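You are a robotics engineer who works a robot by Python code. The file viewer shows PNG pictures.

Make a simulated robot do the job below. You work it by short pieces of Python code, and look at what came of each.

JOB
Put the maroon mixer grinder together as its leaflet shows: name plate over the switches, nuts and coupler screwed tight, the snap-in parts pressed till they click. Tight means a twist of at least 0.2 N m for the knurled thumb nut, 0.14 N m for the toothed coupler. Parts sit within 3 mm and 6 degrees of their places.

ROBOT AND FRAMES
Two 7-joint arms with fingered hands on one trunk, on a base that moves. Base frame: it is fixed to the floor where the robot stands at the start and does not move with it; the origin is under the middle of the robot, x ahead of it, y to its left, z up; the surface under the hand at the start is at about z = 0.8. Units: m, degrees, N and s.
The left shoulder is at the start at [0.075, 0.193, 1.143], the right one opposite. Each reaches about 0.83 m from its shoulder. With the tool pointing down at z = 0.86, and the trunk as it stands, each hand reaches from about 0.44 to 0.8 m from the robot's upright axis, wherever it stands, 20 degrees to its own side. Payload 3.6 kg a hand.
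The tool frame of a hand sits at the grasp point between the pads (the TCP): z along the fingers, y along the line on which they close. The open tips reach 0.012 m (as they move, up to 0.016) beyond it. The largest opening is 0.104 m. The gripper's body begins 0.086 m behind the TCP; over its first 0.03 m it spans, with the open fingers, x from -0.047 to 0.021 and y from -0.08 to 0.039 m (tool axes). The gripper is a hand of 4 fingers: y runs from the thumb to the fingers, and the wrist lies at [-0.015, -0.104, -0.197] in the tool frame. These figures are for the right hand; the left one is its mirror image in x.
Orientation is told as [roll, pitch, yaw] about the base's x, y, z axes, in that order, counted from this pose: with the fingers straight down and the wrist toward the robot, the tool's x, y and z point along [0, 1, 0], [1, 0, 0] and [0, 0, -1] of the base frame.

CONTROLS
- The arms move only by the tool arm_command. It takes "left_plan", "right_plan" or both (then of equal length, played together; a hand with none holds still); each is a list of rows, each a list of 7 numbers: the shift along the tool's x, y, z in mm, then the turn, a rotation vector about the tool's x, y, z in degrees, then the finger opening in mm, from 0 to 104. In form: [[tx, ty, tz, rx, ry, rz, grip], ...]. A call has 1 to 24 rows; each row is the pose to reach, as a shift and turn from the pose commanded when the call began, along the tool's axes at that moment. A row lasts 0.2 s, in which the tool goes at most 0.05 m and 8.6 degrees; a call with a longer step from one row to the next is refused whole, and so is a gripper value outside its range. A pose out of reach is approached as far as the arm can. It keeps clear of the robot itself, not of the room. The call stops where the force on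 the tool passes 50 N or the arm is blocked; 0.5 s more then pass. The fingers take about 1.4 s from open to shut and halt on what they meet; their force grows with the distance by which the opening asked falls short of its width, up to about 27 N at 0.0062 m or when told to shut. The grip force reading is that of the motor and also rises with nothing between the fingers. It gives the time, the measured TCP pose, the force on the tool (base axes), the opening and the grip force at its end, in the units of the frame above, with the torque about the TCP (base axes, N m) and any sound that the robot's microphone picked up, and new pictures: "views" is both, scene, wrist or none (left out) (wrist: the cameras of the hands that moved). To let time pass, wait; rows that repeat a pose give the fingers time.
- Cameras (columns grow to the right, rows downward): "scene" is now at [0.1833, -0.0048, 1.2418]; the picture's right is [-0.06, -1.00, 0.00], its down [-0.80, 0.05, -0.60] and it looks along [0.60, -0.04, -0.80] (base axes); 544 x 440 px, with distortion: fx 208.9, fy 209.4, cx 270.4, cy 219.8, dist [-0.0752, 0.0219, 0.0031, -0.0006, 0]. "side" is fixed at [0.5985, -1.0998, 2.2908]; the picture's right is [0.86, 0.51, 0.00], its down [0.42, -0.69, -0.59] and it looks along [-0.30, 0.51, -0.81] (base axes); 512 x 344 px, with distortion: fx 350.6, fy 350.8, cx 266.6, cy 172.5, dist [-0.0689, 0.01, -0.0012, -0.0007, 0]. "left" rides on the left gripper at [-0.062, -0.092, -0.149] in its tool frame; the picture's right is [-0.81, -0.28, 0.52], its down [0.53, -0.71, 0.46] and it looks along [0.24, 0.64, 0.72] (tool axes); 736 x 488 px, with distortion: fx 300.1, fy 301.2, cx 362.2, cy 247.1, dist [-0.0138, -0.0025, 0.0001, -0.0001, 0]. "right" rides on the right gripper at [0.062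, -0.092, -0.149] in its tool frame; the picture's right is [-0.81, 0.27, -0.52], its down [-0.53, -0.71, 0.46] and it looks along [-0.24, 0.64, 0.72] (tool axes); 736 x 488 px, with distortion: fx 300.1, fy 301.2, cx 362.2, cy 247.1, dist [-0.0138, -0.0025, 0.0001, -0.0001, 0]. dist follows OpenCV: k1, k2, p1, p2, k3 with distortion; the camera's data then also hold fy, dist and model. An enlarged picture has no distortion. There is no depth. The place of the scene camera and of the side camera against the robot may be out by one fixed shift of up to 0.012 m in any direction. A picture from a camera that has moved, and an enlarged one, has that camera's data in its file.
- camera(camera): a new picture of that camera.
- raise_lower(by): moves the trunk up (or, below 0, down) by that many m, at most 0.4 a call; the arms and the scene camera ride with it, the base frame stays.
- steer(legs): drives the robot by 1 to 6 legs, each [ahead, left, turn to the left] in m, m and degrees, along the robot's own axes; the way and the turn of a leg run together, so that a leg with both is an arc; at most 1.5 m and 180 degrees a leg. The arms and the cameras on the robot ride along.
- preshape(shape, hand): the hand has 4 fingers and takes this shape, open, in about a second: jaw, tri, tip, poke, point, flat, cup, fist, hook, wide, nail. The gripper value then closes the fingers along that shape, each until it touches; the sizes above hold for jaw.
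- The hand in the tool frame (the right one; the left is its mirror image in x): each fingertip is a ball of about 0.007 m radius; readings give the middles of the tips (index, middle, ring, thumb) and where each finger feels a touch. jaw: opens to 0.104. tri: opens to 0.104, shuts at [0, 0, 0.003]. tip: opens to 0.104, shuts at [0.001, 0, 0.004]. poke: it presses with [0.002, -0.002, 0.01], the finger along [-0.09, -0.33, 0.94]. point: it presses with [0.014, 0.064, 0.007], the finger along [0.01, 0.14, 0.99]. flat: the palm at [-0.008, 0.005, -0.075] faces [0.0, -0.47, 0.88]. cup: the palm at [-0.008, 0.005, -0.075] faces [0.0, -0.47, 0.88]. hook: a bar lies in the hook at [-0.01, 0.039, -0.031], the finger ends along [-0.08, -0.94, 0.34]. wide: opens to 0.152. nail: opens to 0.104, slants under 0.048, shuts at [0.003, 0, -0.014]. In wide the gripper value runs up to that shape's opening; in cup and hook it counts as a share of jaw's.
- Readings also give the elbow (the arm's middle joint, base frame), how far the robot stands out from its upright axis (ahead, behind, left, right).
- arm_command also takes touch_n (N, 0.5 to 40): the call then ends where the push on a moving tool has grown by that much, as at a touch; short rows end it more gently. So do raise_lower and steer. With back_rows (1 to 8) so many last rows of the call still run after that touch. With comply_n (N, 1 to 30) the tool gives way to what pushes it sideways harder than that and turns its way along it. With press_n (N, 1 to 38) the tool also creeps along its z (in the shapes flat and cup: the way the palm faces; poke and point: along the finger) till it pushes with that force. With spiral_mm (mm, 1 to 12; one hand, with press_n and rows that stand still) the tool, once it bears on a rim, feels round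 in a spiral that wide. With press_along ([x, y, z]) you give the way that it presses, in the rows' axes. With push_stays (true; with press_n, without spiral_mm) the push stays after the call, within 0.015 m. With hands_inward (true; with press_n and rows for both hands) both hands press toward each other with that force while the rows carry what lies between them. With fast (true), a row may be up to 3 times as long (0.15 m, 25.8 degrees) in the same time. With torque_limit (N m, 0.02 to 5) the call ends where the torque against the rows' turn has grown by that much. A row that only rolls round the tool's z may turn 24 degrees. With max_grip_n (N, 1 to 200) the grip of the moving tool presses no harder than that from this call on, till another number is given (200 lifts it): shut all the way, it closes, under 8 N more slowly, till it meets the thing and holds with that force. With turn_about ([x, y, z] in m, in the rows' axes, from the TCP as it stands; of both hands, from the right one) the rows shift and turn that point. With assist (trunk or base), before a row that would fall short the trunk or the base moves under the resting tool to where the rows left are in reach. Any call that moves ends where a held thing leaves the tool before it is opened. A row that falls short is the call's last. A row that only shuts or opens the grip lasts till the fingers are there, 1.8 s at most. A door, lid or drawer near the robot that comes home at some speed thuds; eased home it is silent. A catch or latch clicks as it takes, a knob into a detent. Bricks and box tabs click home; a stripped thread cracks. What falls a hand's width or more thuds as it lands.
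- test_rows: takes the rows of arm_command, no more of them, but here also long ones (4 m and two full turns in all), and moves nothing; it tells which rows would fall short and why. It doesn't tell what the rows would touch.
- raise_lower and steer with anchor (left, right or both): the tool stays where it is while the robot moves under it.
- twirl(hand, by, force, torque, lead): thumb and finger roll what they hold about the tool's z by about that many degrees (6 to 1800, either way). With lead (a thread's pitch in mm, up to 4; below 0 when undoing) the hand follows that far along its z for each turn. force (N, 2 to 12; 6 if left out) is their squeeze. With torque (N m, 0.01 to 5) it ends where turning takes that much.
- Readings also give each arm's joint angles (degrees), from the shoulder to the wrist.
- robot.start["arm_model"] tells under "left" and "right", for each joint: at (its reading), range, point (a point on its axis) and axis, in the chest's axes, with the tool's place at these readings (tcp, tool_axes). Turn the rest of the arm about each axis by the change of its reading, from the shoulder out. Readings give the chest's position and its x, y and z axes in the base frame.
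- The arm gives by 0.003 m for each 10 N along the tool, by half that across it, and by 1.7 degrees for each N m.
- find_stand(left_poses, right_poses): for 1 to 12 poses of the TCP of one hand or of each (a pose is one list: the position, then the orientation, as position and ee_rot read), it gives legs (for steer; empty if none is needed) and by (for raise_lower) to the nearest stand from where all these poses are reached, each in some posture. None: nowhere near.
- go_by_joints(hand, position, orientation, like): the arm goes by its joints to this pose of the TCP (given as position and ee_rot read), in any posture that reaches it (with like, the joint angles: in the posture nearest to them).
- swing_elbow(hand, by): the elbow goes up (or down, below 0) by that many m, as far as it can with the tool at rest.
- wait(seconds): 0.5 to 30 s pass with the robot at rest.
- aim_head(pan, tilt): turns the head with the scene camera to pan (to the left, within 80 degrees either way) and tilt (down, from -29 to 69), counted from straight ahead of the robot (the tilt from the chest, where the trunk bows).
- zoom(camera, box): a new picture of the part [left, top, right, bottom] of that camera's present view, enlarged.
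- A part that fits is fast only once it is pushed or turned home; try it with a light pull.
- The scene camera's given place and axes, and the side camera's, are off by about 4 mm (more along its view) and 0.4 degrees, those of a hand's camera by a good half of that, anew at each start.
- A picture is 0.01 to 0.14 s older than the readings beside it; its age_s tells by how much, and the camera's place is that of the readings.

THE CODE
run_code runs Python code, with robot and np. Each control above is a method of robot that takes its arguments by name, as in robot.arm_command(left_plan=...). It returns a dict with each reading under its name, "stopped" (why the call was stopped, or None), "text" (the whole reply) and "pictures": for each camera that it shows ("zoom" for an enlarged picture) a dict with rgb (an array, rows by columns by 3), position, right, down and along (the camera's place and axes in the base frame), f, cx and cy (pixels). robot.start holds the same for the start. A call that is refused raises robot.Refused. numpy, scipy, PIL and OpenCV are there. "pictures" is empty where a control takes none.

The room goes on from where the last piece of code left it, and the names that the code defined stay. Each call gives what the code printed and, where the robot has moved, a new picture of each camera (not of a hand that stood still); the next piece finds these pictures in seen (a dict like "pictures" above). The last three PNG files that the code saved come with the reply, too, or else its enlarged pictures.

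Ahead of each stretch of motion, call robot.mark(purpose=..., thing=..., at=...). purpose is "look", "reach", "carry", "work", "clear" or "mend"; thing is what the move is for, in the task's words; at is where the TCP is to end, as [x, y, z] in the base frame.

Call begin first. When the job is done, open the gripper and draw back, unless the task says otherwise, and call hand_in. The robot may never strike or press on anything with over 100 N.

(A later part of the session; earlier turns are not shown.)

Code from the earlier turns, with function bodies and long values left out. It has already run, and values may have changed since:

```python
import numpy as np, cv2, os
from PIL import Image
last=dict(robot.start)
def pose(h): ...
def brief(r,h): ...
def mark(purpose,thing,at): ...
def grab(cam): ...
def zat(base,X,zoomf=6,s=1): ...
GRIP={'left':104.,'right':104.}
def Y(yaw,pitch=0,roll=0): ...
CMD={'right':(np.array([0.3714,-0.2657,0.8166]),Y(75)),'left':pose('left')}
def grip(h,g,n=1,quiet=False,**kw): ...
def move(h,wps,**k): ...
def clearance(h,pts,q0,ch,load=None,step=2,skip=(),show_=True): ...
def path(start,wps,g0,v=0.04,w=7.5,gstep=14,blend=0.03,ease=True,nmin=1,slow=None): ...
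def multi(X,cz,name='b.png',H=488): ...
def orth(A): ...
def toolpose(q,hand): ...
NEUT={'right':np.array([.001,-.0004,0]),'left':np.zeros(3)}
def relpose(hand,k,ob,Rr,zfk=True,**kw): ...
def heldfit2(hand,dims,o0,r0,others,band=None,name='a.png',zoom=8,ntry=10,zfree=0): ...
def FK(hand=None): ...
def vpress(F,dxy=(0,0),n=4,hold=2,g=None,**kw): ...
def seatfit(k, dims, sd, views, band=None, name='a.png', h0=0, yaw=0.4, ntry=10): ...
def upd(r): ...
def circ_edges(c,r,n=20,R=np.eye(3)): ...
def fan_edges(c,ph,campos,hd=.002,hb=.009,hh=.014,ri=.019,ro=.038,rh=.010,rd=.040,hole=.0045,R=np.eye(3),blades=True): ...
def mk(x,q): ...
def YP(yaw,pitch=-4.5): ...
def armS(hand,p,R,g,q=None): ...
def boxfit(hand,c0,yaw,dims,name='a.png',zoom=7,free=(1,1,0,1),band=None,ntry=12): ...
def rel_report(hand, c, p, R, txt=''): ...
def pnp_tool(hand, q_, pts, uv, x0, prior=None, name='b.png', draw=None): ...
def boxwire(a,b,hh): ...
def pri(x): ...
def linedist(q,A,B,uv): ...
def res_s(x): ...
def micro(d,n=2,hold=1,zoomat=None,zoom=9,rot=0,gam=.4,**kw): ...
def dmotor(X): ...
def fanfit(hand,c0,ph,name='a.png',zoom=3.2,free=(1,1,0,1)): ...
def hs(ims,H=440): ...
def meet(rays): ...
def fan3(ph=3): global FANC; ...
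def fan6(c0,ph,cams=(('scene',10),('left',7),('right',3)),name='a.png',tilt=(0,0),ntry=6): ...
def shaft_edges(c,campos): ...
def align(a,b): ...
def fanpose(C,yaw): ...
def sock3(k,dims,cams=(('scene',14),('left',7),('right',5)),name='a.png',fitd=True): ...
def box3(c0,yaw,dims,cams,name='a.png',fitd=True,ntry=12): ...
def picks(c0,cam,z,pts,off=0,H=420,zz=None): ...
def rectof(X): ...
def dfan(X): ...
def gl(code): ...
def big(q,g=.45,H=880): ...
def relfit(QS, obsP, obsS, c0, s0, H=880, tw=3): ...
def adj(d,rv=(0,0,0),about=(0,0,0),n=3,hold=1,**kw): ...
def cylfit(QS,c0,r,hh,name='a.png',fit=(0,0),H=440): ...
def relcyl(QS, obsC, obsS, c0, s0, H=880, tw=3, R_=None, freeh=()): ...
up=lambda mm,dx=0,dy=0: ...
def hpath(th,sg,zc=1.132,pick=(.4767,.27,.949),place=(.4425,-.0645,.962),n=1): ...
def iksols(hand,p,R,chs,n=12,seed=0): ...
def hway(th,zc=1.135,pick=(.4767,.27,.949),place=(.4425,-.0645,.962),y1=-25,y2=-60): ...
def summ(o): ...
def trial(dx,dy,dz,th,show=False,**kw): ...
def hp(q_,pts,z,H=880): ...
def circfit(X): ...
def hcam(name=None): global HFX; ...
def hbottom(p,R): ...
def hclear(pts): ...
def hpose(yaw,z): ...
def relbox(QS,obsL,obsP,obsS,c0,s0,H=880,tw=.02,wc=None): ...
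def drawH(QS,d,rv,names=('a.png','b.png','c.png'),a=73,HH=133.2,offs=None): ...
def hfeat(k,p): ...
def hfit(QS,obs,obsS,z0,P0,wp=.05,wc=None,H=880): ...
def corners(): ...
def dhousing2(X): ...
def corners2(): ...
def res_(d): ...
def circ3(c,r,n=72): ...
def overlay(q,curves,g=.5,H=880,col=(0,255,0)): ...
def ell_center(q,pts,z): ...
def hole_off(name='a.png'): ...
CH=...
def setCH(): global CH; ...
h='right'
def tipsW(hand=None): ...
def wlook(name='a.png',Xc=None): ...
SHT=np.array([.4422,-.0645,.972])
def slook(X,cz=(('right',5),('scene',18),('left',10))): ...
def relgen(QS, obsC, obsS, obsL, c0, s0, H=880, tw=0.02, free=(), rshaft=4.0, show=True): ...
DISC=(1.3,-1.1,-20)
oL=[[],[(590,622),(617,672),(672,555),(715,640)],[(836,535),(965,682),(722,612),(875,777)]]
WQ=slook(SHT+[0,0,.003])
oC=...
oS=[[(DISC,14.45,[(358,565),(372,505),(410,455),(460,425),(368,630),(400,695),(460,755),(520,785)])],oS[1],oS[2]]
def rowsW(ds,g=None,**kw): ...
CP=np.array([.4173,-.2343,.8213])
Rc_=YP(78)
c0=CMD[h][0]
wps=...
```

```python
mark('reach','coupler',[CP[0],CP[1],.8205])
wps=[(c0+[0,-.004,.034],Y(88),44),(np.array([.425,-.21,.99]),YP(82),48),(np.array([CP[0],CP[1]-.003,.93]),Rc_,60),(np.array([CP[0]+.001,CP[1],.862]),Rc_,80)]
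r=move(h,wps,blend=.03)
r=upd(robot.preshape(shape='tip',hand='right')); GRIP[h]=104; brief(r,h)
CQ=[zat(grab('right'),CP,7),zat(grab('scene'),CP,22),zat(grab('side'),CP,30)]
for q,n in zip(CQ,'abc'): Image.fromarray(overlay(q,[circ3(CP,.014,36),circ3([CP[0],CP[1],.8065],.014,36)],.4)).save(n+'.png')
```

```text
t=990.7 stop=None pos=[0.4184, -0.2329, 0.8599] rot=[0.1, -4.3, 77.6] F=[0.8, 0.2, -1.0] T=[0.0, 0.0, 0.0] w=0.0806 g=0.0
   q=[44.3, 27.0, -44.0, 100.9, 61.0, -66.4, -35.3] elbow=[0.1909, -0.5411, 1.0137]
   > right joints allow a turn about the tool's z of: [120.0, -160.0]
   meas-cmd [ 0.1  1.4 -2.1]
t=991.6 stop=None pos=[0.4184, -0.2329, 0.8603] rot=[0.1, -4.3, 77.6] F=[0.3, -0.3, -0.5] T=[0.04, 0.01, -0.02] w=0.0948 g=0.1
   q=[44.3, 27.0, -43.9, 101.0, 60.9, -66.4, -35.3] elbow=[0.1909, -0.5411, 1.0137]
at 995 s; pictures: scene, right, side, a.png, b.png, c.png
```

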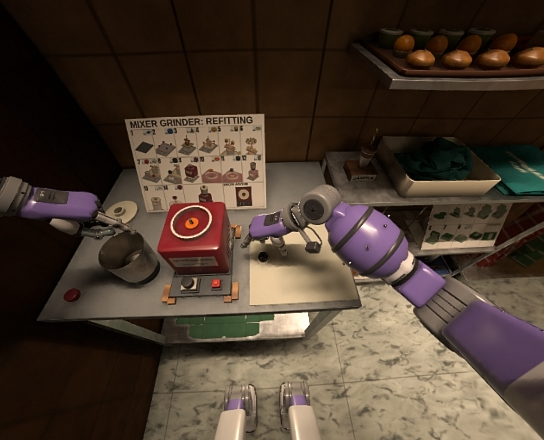

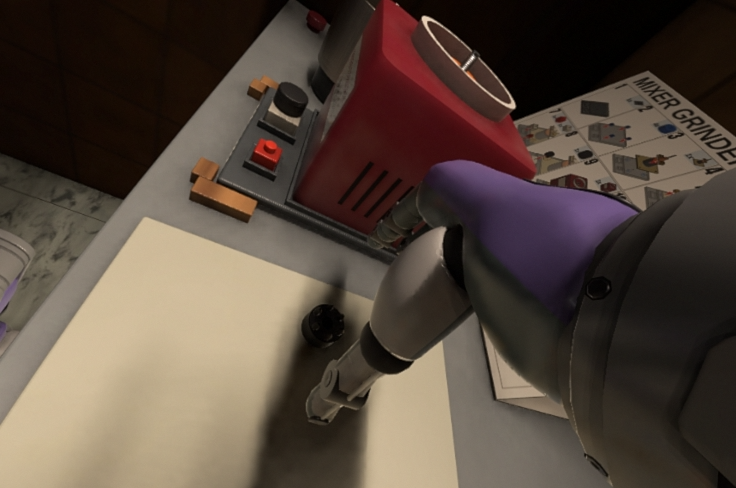

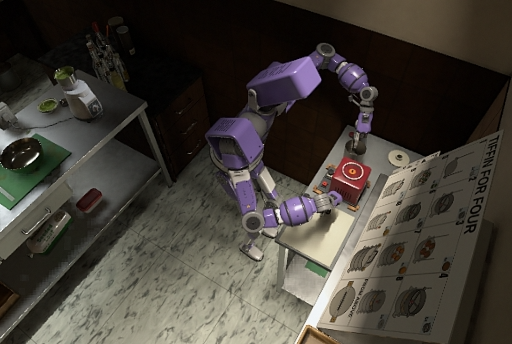

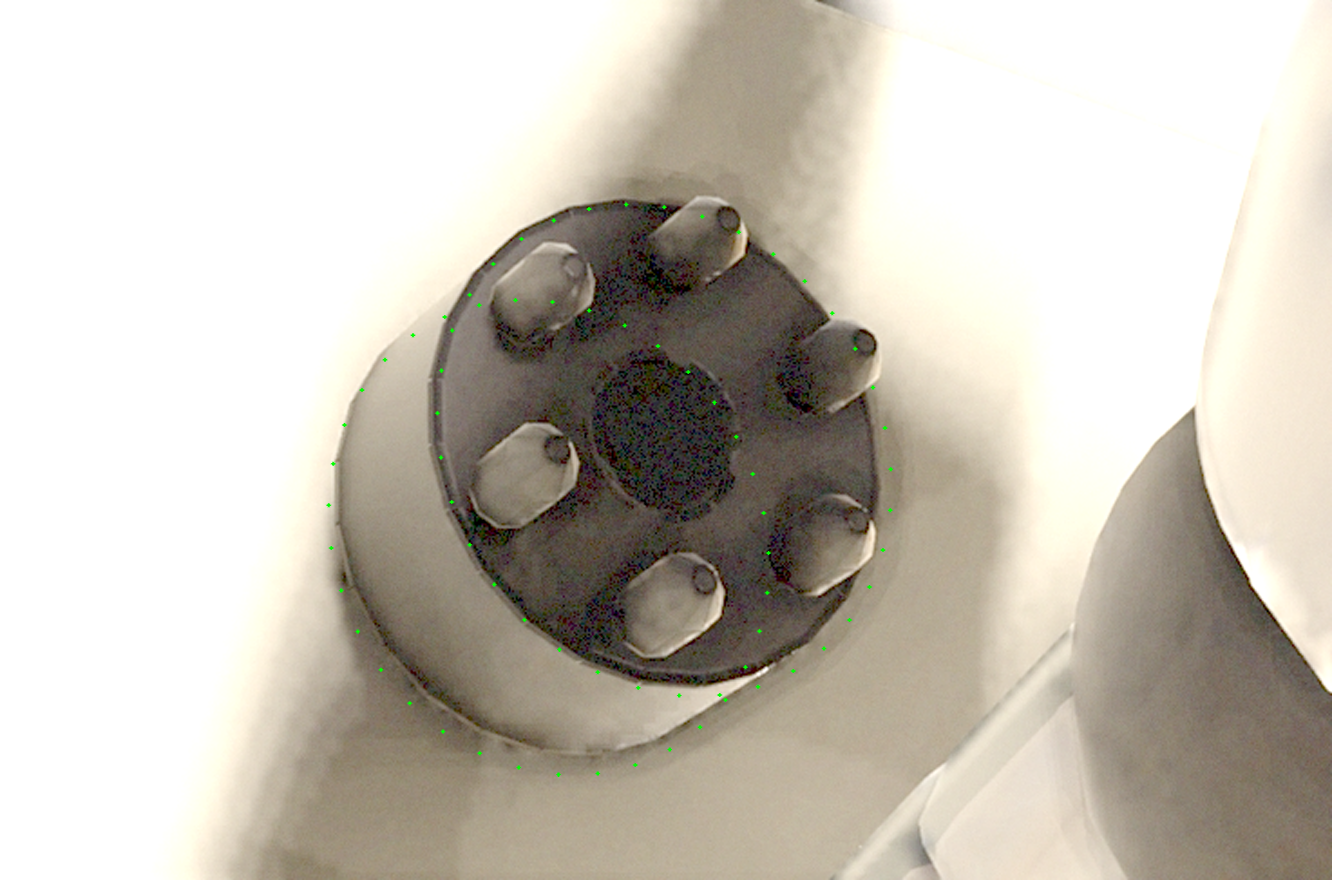

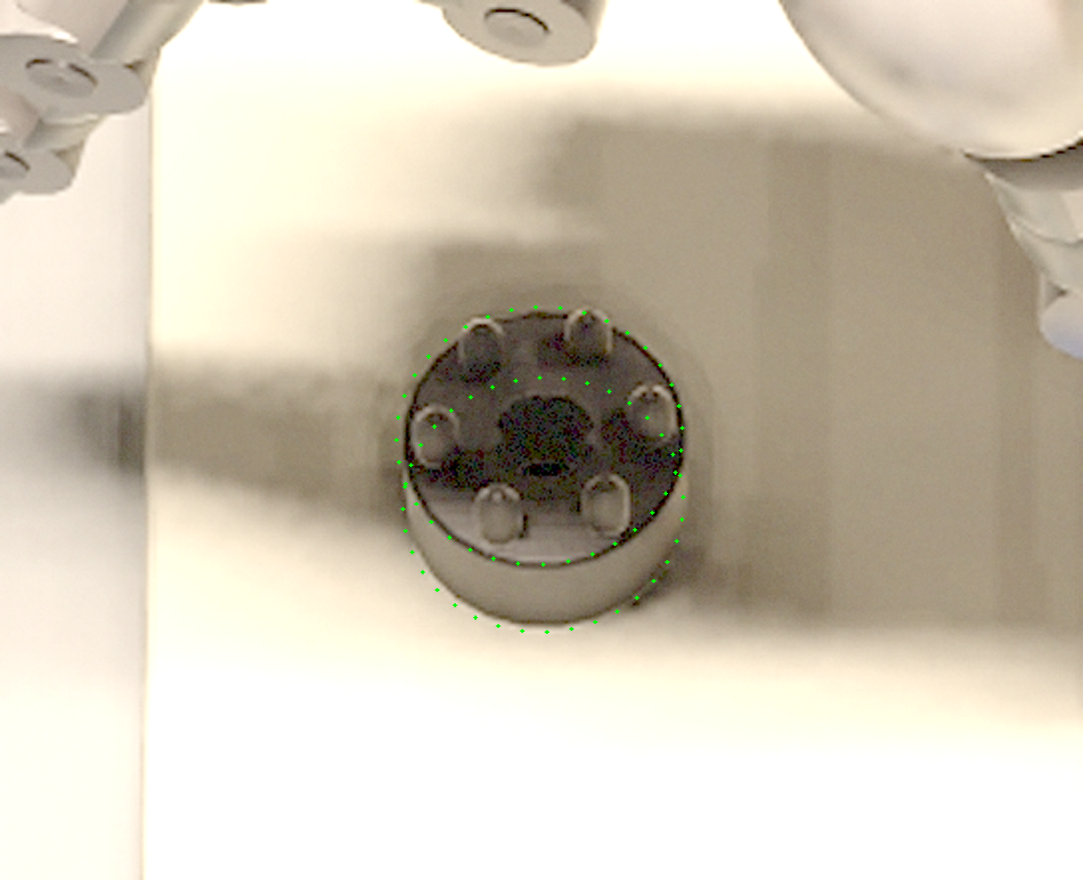

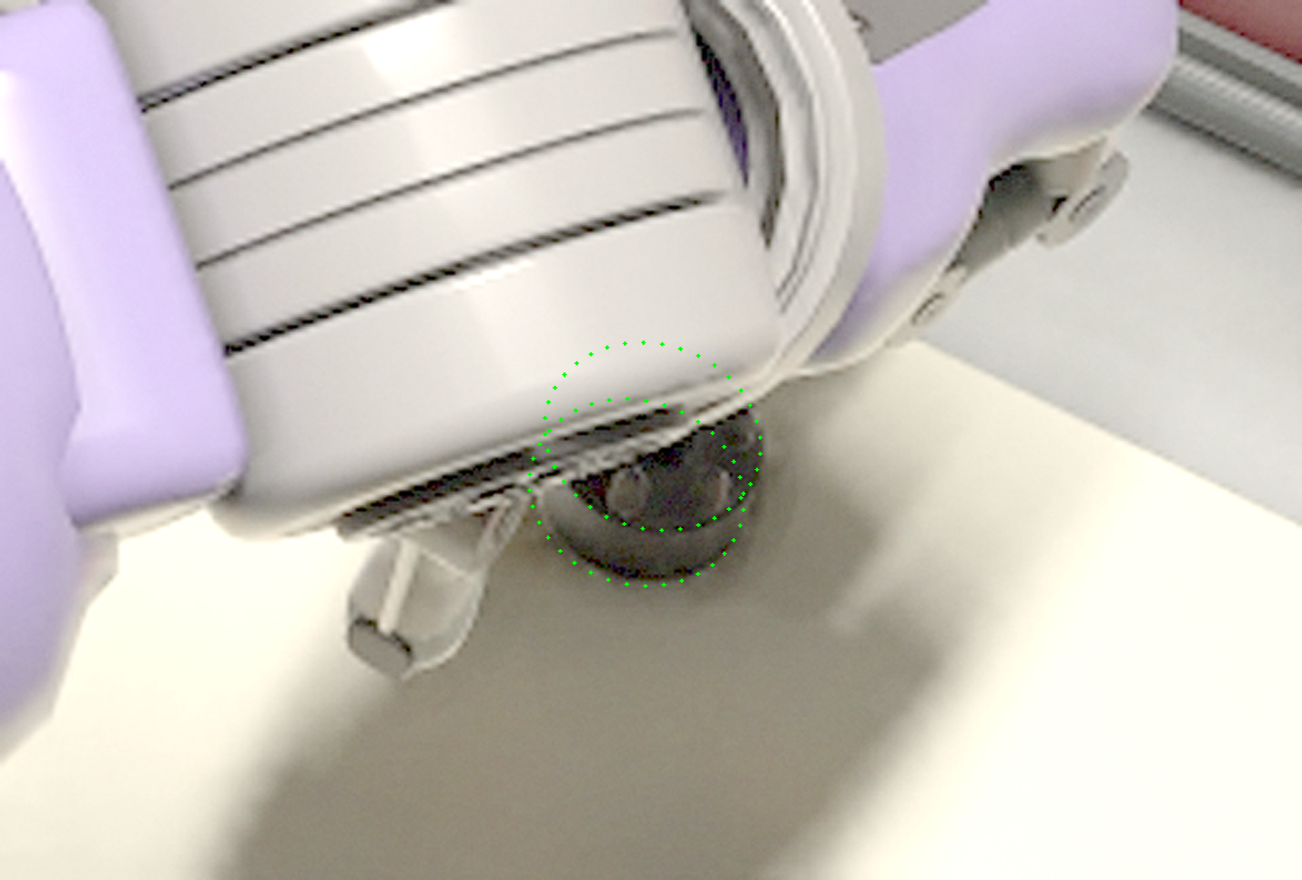

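```python
oC=[[(0,'r',[(429,385),(440,325),(470,278),(520,232),(570,208),(625,199),(800,283),(878,440),(878,490),(810,642),(750,676),(695,686),(640,681),(570,652),(515,612),(465,550),(437,470)]),('t','r',[(383,355),(350,410),(335,485),(342,555),(378,635),(425,692),(490,738),(550,753),(610,750)])],
    [(0,'r',[(405,440),(420,375),(470,328),(540,312),(620,330),(670,375),(686,435),(665,505),(610,552),(545,566),(480,555),(425,505)]),('t','r',[(418,545),(460,598),(540,624),(610,608),(660,565)])]]
e,tl=relgen(CQ[:2],oC,[[],[]],None,CP,CP,free=dict(r=14,t=-13),tw=1)
for q,o_ in zip(CQ,oC):
    print(circfit(hp(q,o_[0][2],.8195)), circfit(hp(q,o_[1][2],.8065)))
print(toolpose(CQ[0],h)[0],pose(h)[0],FK())
```

```text
part - seat (mm) [-2.32  0.37 -0.37] tilt [ 0.1 -0. ] cam off [ 1.7  0.5  0.9 -2. ] {'r': 13.83, 't': -12.69} rms 0.11
(array([ 0.4174, -0.2332]), 0.014) (array([ 0.4173, -0.2333]), 0.0138)
(array([ 0.4179, -0.2348]), 0.014) (array([ 0.4177, -0.2346]), 0.0136)
[ 0.4176 -0.2335  0.8598] [ 0.4184 -0.2329  0.8603] [ 0.4177 -0.2322  0.8598]
at 995 s; pictures: none, as the robot has not moved
```

```python
CP=np.array([.4175,-.2336,.8195]); CMD[h]=(np.array([.4179,-.2329,.860]),pose(h)[1])
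Pc=np.array([CP[0]+.001,CP[1]+.0003,.8200])
mark('reach','coupler',Pc)
r=move(h,[(Pc+[0,0,.014],Rc_,44),(Pc,Rc_,38)],gstep=16,hold=1,slow=[1,.2]); print(r['right_fingertips'],FK())
def clook(Xc,name='a.png',cz=(('right',5),('scene',18))):
    Q=[zat(grab(c),Xc,z) for c,z in cz]; T=tipsW(); print(np.round(T[[0,3]],4),np.round((T[0]+T[3])/2,4))
    Image.fromarray(np.hstack([overlay(q,[circ3(Xc,.014,36),T[[0,3]],((T[0]+T[3])/2)[None]],.45,700) for q in Q])).save(name); return Q
CQ=clook(CP)
```

```text
t=998.0 stop=None pos=[0.4178, -0.2357, 0.8208] rot=[0.1, -4.5, 78.2] F=[-0.1, -0.1, 0.6] T=[0.01, 0.0, 0.0] w=0.0355 g=0.1
   q=[42.3, 26.0, -45.0, 95.0, 61.4, -61.9, -41.3] elbow=[0.1831, -0.5387, 1.0082]
   > right joints allow a turn about the tool's z of: [90.0, -160.0]
   meas-cmd [-0.7 -2.4  0.8]
[[0.0001, 0.0233, 0.0034], [-0.0088, -0.0037, -0.048], [-0.0252, -0.0066, -0.0564], [0.0, -0.0259, 0.0027]] [ 0.4177 -0.2344  0.8202]
[[ 0.4225 -0.2127  0.8192]
 [ 0.4126 -0.2608  0.8161]] [ 0.4175 -0.2367  0.8177]
at 998 s; pictures: scene, right, side, a.png
```

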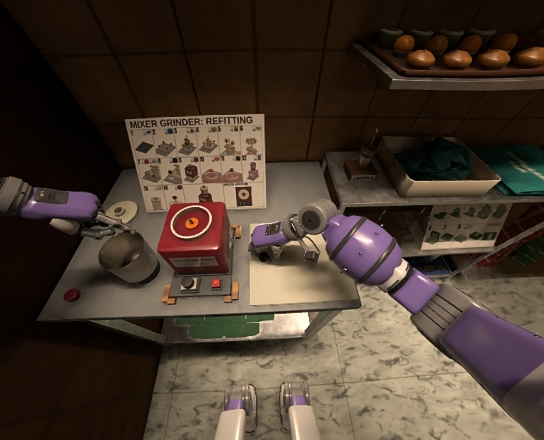

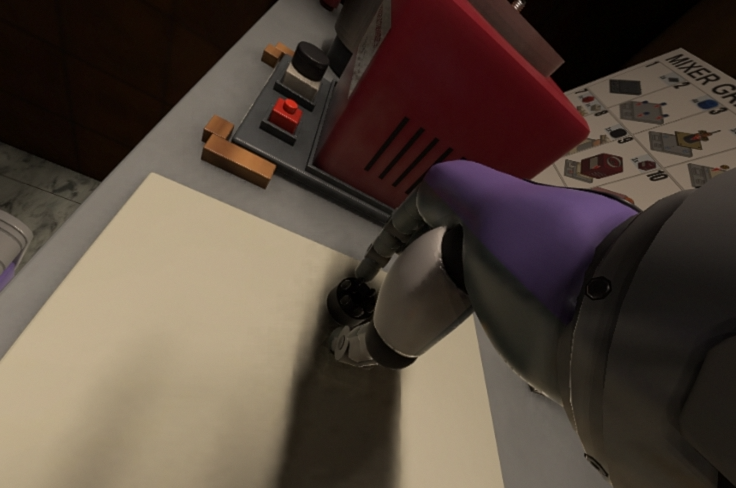

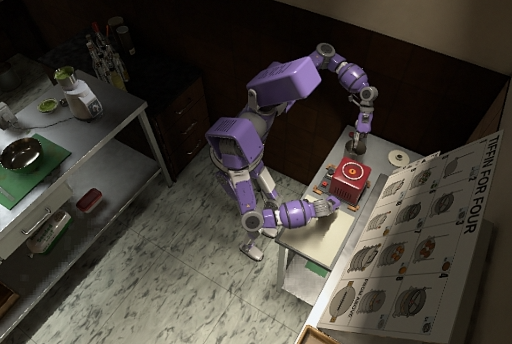

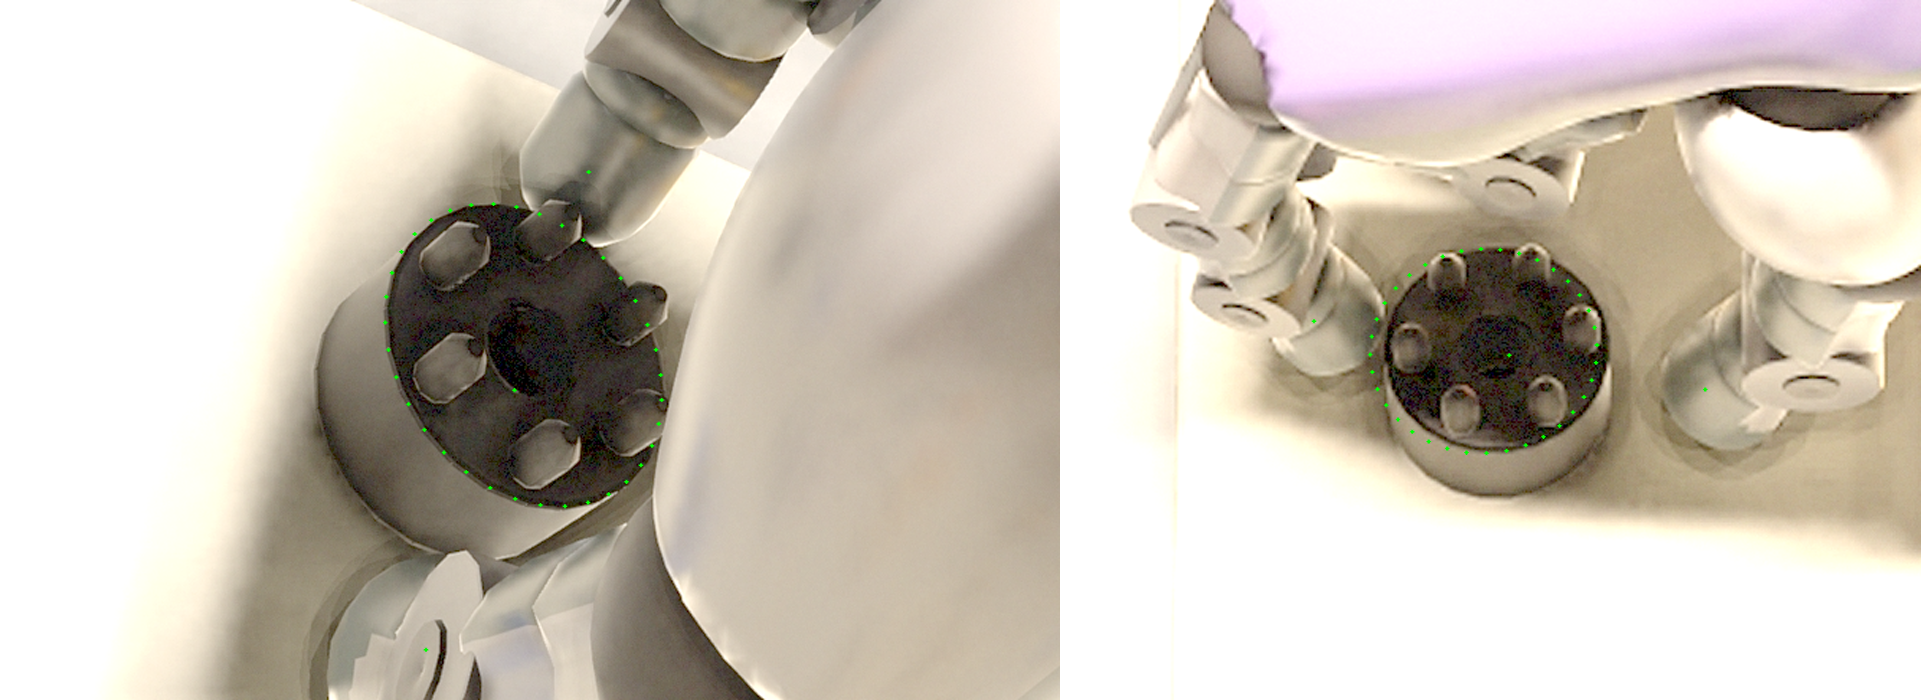

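```python
r=adj([.8,1.8,-2.6],rv=tuple(Rc_[:,0]*1.2),about=(0,0,.0035),n=2,hold=0,touch_n=2.5)
r=grip(h,0,max_grip_n=8); print(r.get('right_touch'),FK())
CQ=clook(CP)
```

```text
t 999.1 stop stopped in row 2 (right hand): moved [ 1.4  0.5 -1.7] fk [ 0.4191 -0.2339  0.8185] rot [0.0, -3.9, 78.2] F [-0.2, -0.4, -0.3] w 0.0373 0.1
t=1000.6 stop=None pos=[0.4193, -0.2344, 0.8195] rot=[0.0, -3.9, 78.2] F=[0.5, 0.5, 0.5] T=[0.0, -0.02, 0.02] w=0.0251 g=5.6
   q=[42.7, 25.6, -45.3, 94.4, 60.9, -62.1, -41.0] elbow=[0.1869, -0.5406, 1.0104]
   > right_touch: [[0.0021, 0.0133, 0.0027], -, -, [0.0017, -0.0139, 0.0028]]
   > right joints allow a turn about the tool's z of: [90.0, -160.0]
   tips [[0.0011, 0.0176, 0.0042], [-0.0088, -0.0043, -0.0514], [-0.0252, -0.0069, -0.0601], [-0.0003, -0.0202, 0.0026]]
[[0.0021, 0.0133, 0.0027], None, None, [0.0017, -0.0139, 0.0028]] [ 0.4194 -0.2337  0.8187]
[[ 0.4219 -0.2167  0.8165]
 [ 0.4155 -0.254   0.8155]] [ 0.4187 -0.2354  0.816 ]
at 1001 s; pictures: scene, right, side, a.png
```

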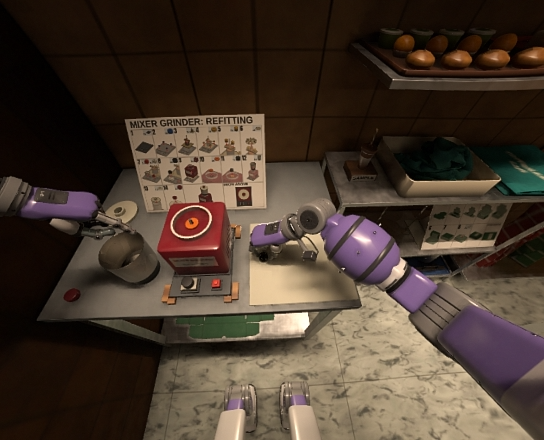

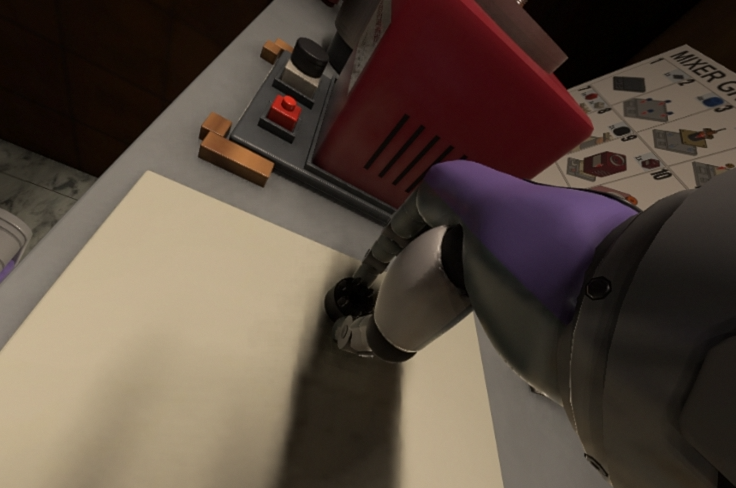

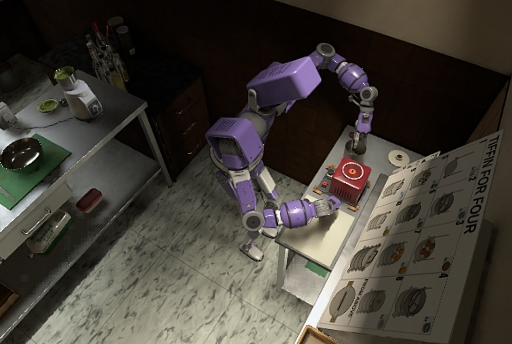

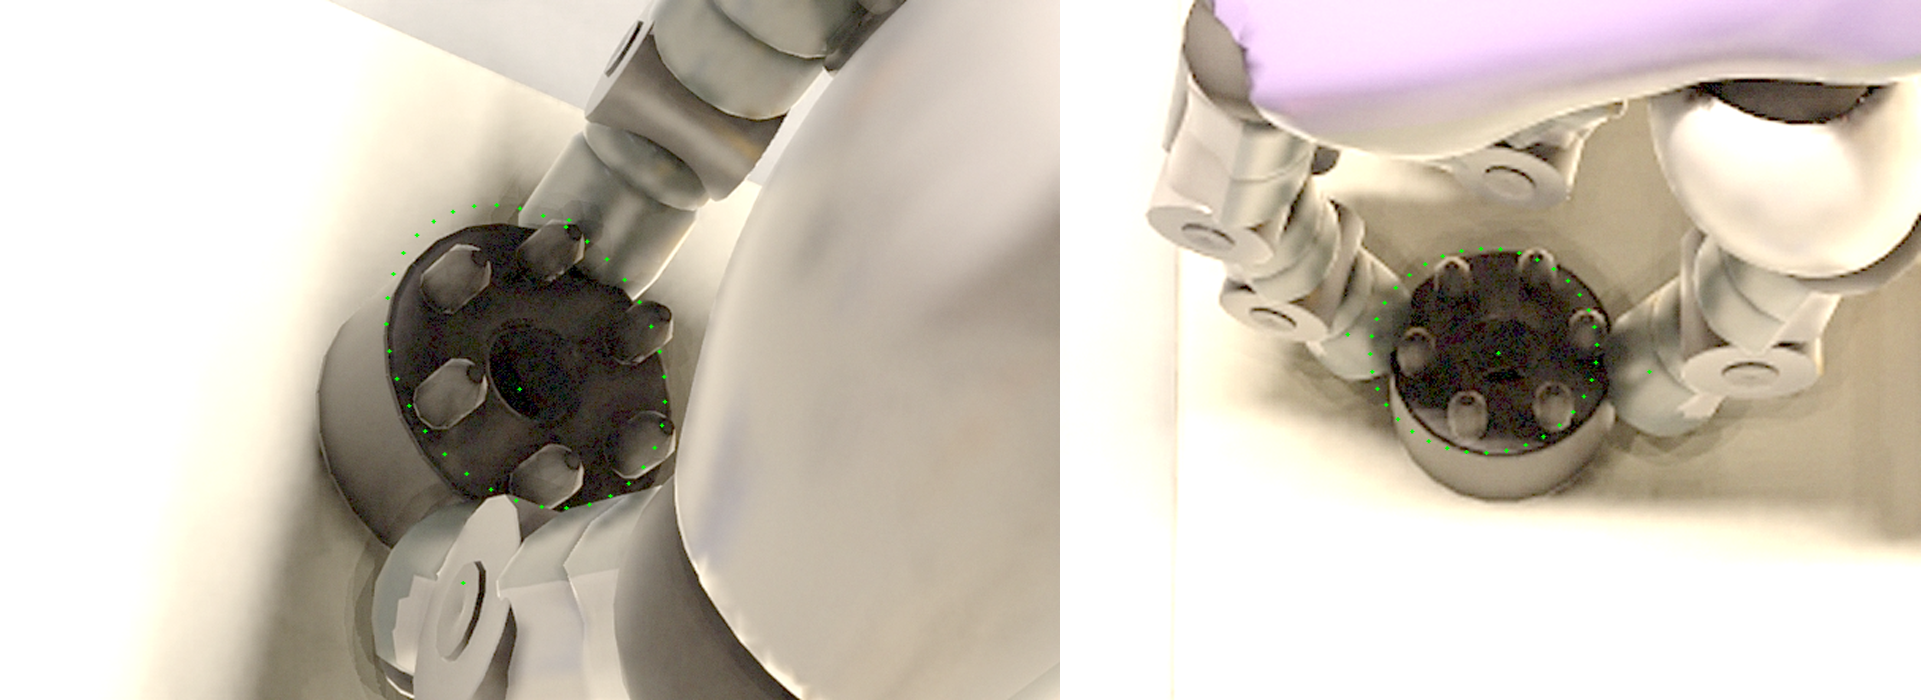

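```python
c0=CMD[h][0]; Rs_=YP(90,-3.9); Ph=np.array([.4447,-.0643,.9925])
mark('carry','coupler',Ph-[0,0,.012])
wps=[(c0+[0,0,.03],YP(78.2,-3.9),0),(np.array([.425,-.215,1.0]),YP(83,-3.9),0),(Ph+[0,-.006,.014],Rs_,0),(Ph,Rs_,0)]
r=move(h,wps,v=.04,blend=.03,check=False,slow=[.6,1,1,.4]); print(r['right_fingertips'],FK())
CQ=slook(SHT+[0,0,.004])
```

```text
t=1003.4 stop=None pos=[0.4454, -0.0633, 0.9926] rot=[0.0, -3.6, 90.1] F=[1.5, 0.3, 0.1] T=[-0.03, -0.03, 0.01] w=0.0221 g=8.3
   q=[69.7, 0.8, -51.6, 83.3, 63.4, -78.7, -29.5] elbow=[0.302, -0.3977, 1.0852]
   > right_touch: [[0.0021, 0.0129, 0.004], -, -, [0.0033, -0.0141, 0.003]]
   > right joints allow a turn about the tool's z of: [110.0, -60.0]
   meas-cmd [0.7 1.  0.1]
[[0.0002, 0.0172, 0.0044], [-0.0085, -0.0023, -0.0588], [-0.0251, -0.0045, -0.0654], [0.0008, -0.019, 0.0027]] [ 0.4458 -0.0625  0.9926]
at 1003 s; pictures: scene, right, side, a.png, b.png, c.png
```

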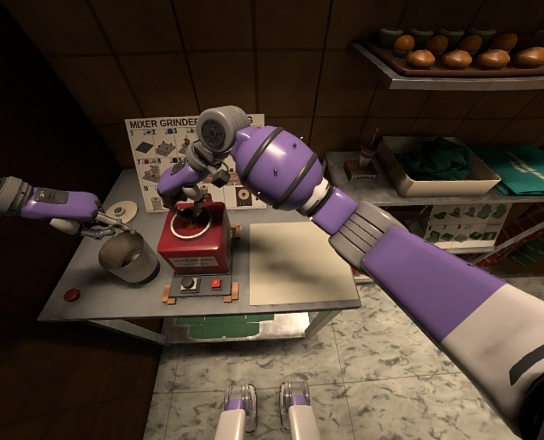

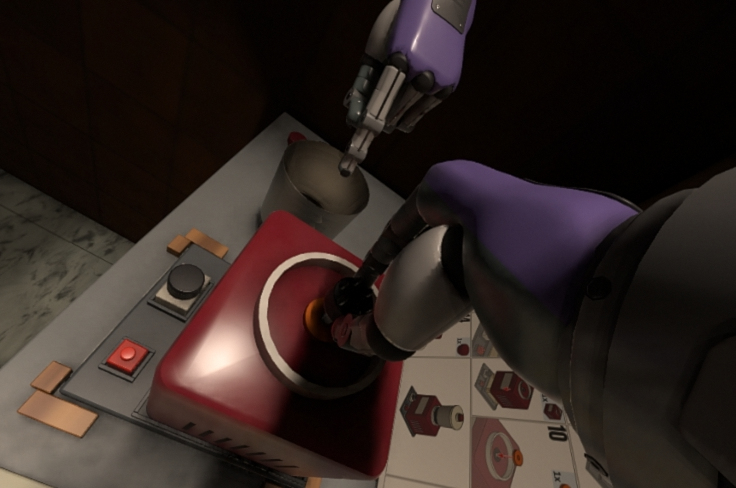

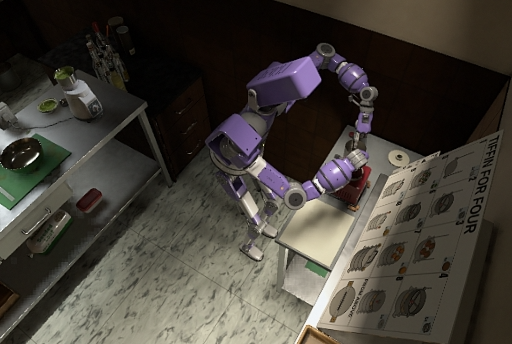

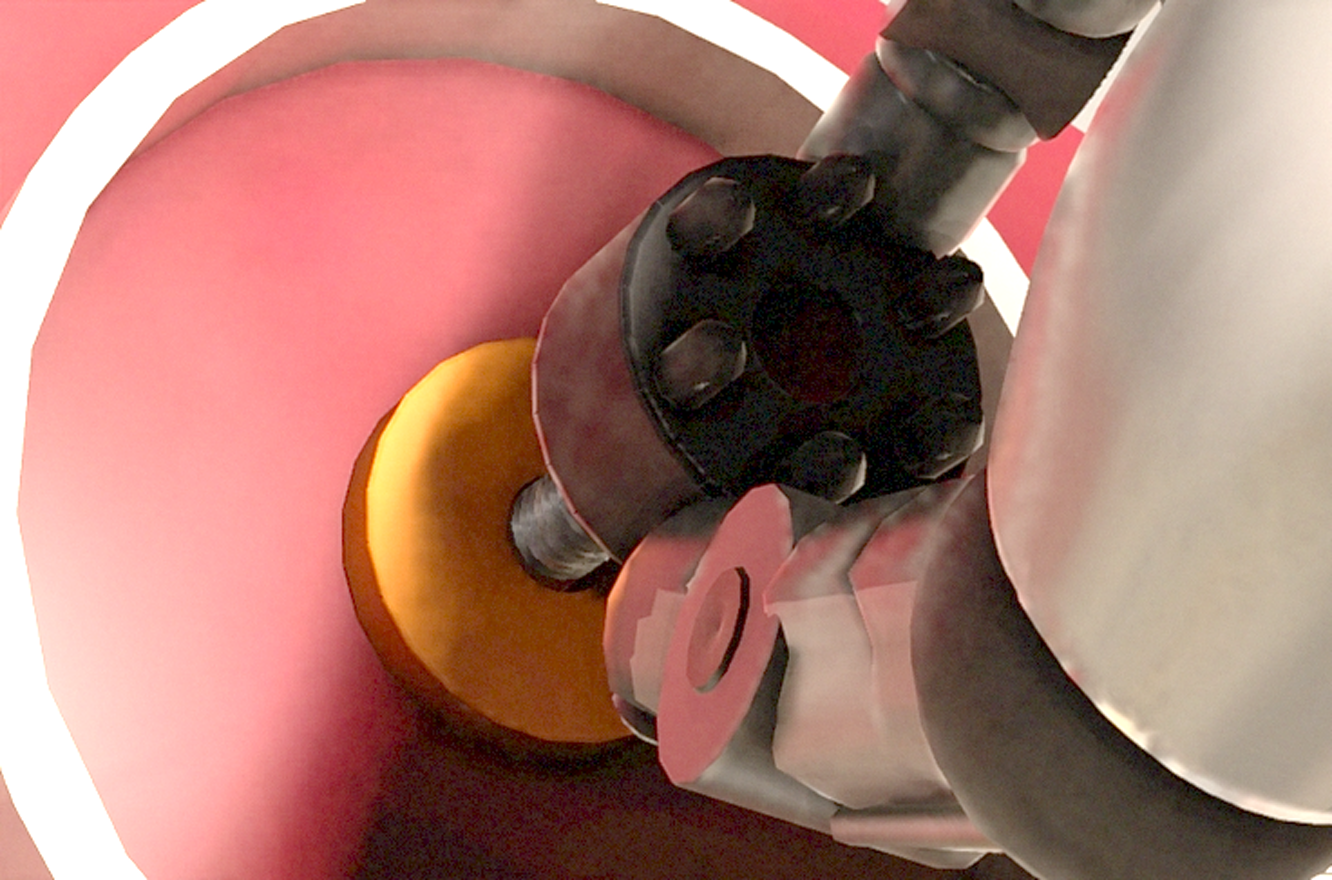

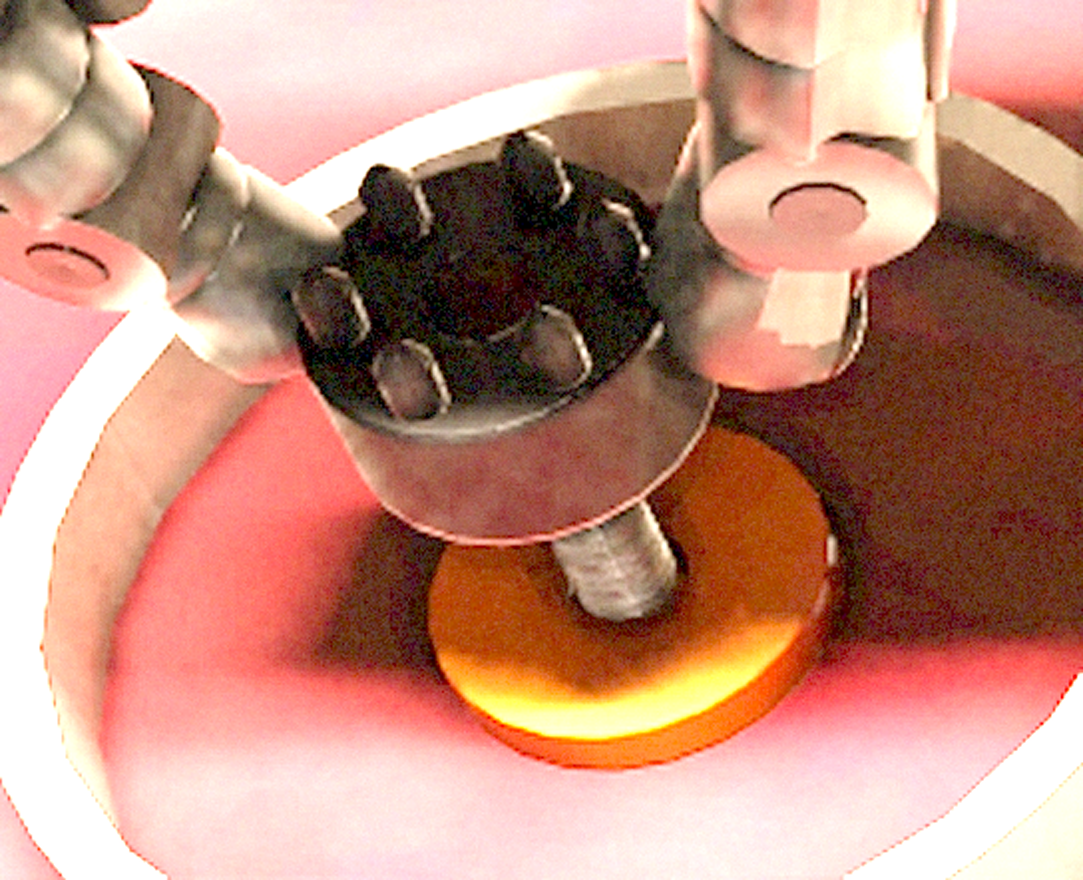

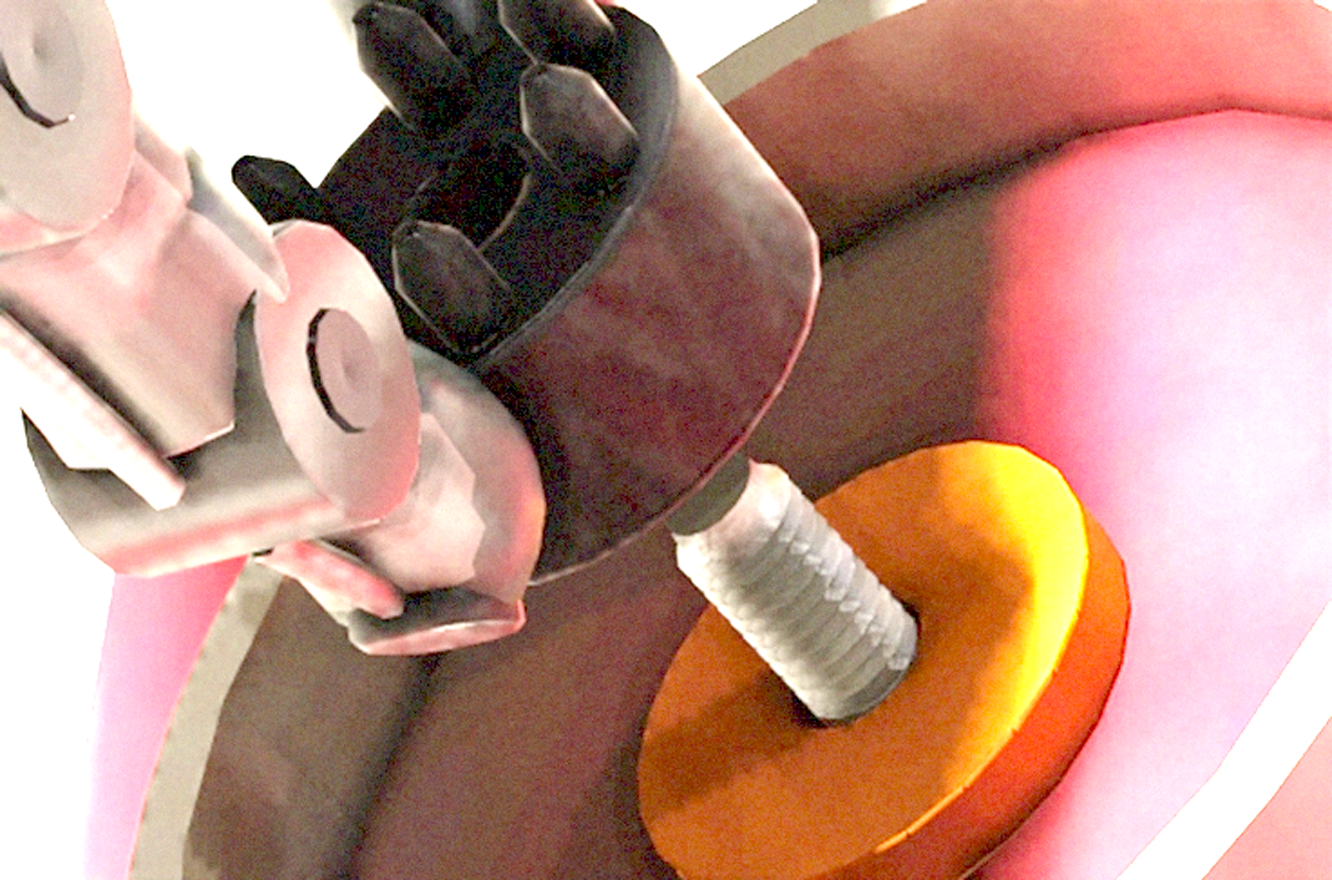

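```python
oC=[[(13,14,[(620,300),(630,245),(665,197),(720,160),(765,155),(982,395),(628,360),(660,430),(705,490)]),(0,14,[(543,325),(531,375),(534,420),(550,475),(580,520),(612,558)])],
    [(13,14,[(300,355),(325,405),(375,432),(440,445),(510,430),(590,392),(650,340),(600,172),(470,168)]),(0,14,[(385,505),(430,536),(490,546),(560,535),(630,503),(690,450),(714,400)])],
    [(13,14,[(680,80),(668,150),(640,205),(590,280),(530,338),(490,365),(655,35),(345,155),(385,108)]),(0,14,[(820,260),(812,325),(775,400),(740,447),(680,505),(610,552),(545,580)])]]
WT=('wx','wy',-15.1)
oS=[[(WT,16,[(367,500),(385,430),(430,372),(490,342),(372,560),(400,635),(455,700),(520,735),(590,743)])],
    [(WT,16,[(428,610),(442,670),(495,718),(580,740),(670,725),(760,670),(815,600),(828,520),(790,465),(730,428)])],
    [(WT,16,[(825,497),(900,458),(975,440),(1040,458),(1080,505),(1087,570),(1060,660),(1020,728),(950,800),(885,845),(638,770),(650,710),(690,635),(650,840)])]]
oL=[[(540,478)],[(553,545),(572,590),(647,502),(672,552)],[(790,478),(905,610),(682,570),(800,695)]]
e,tl=relgen(CQ,oC,oS,oL,SHT+[0,.0,.007],SHT,free=dict(wx=0,wy=0))
```

```text
part - seat (mm) [-0.06 -0.32  9.12] tilt [-0.4 -0.5] cam off [ 0.8  0.   0.5  0.3 -0.1 -0. ] {'wx': 0.31, 'wy': -0.17} rms 0.19
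at 1003 s; pictures: none, as the robot has not moved
```

```python
ZF0=FK()[2]
r=rowsW([(0,.3,-z) for z in (3,6,8,9.5,11,12.5,14,16,18,20,22,24)],touch_n=3)
print('bottom rel. shaft top',9.1+(FK()[2]-ZF0)*1000)
CQ=slook(SHT+[0,0,.0])
```

```text
t 1006.0 stop stopped in row 10 (right hand): the force on the tool change moved [  0.8   0.7 -17.2] fk [ 0.4466 -0.0618  0.9753] F [2.6, 0.8, -2.0] w 0.0194 8.1 [[0.0017, 0.0115, 0.0037], None, None, [0.0008, -0.0124, 0.0028]]
bottom rel. shaft top -8.12243884010166
at 1006 s; pictures: scene, right, side, a.png, b.png, c.png
```

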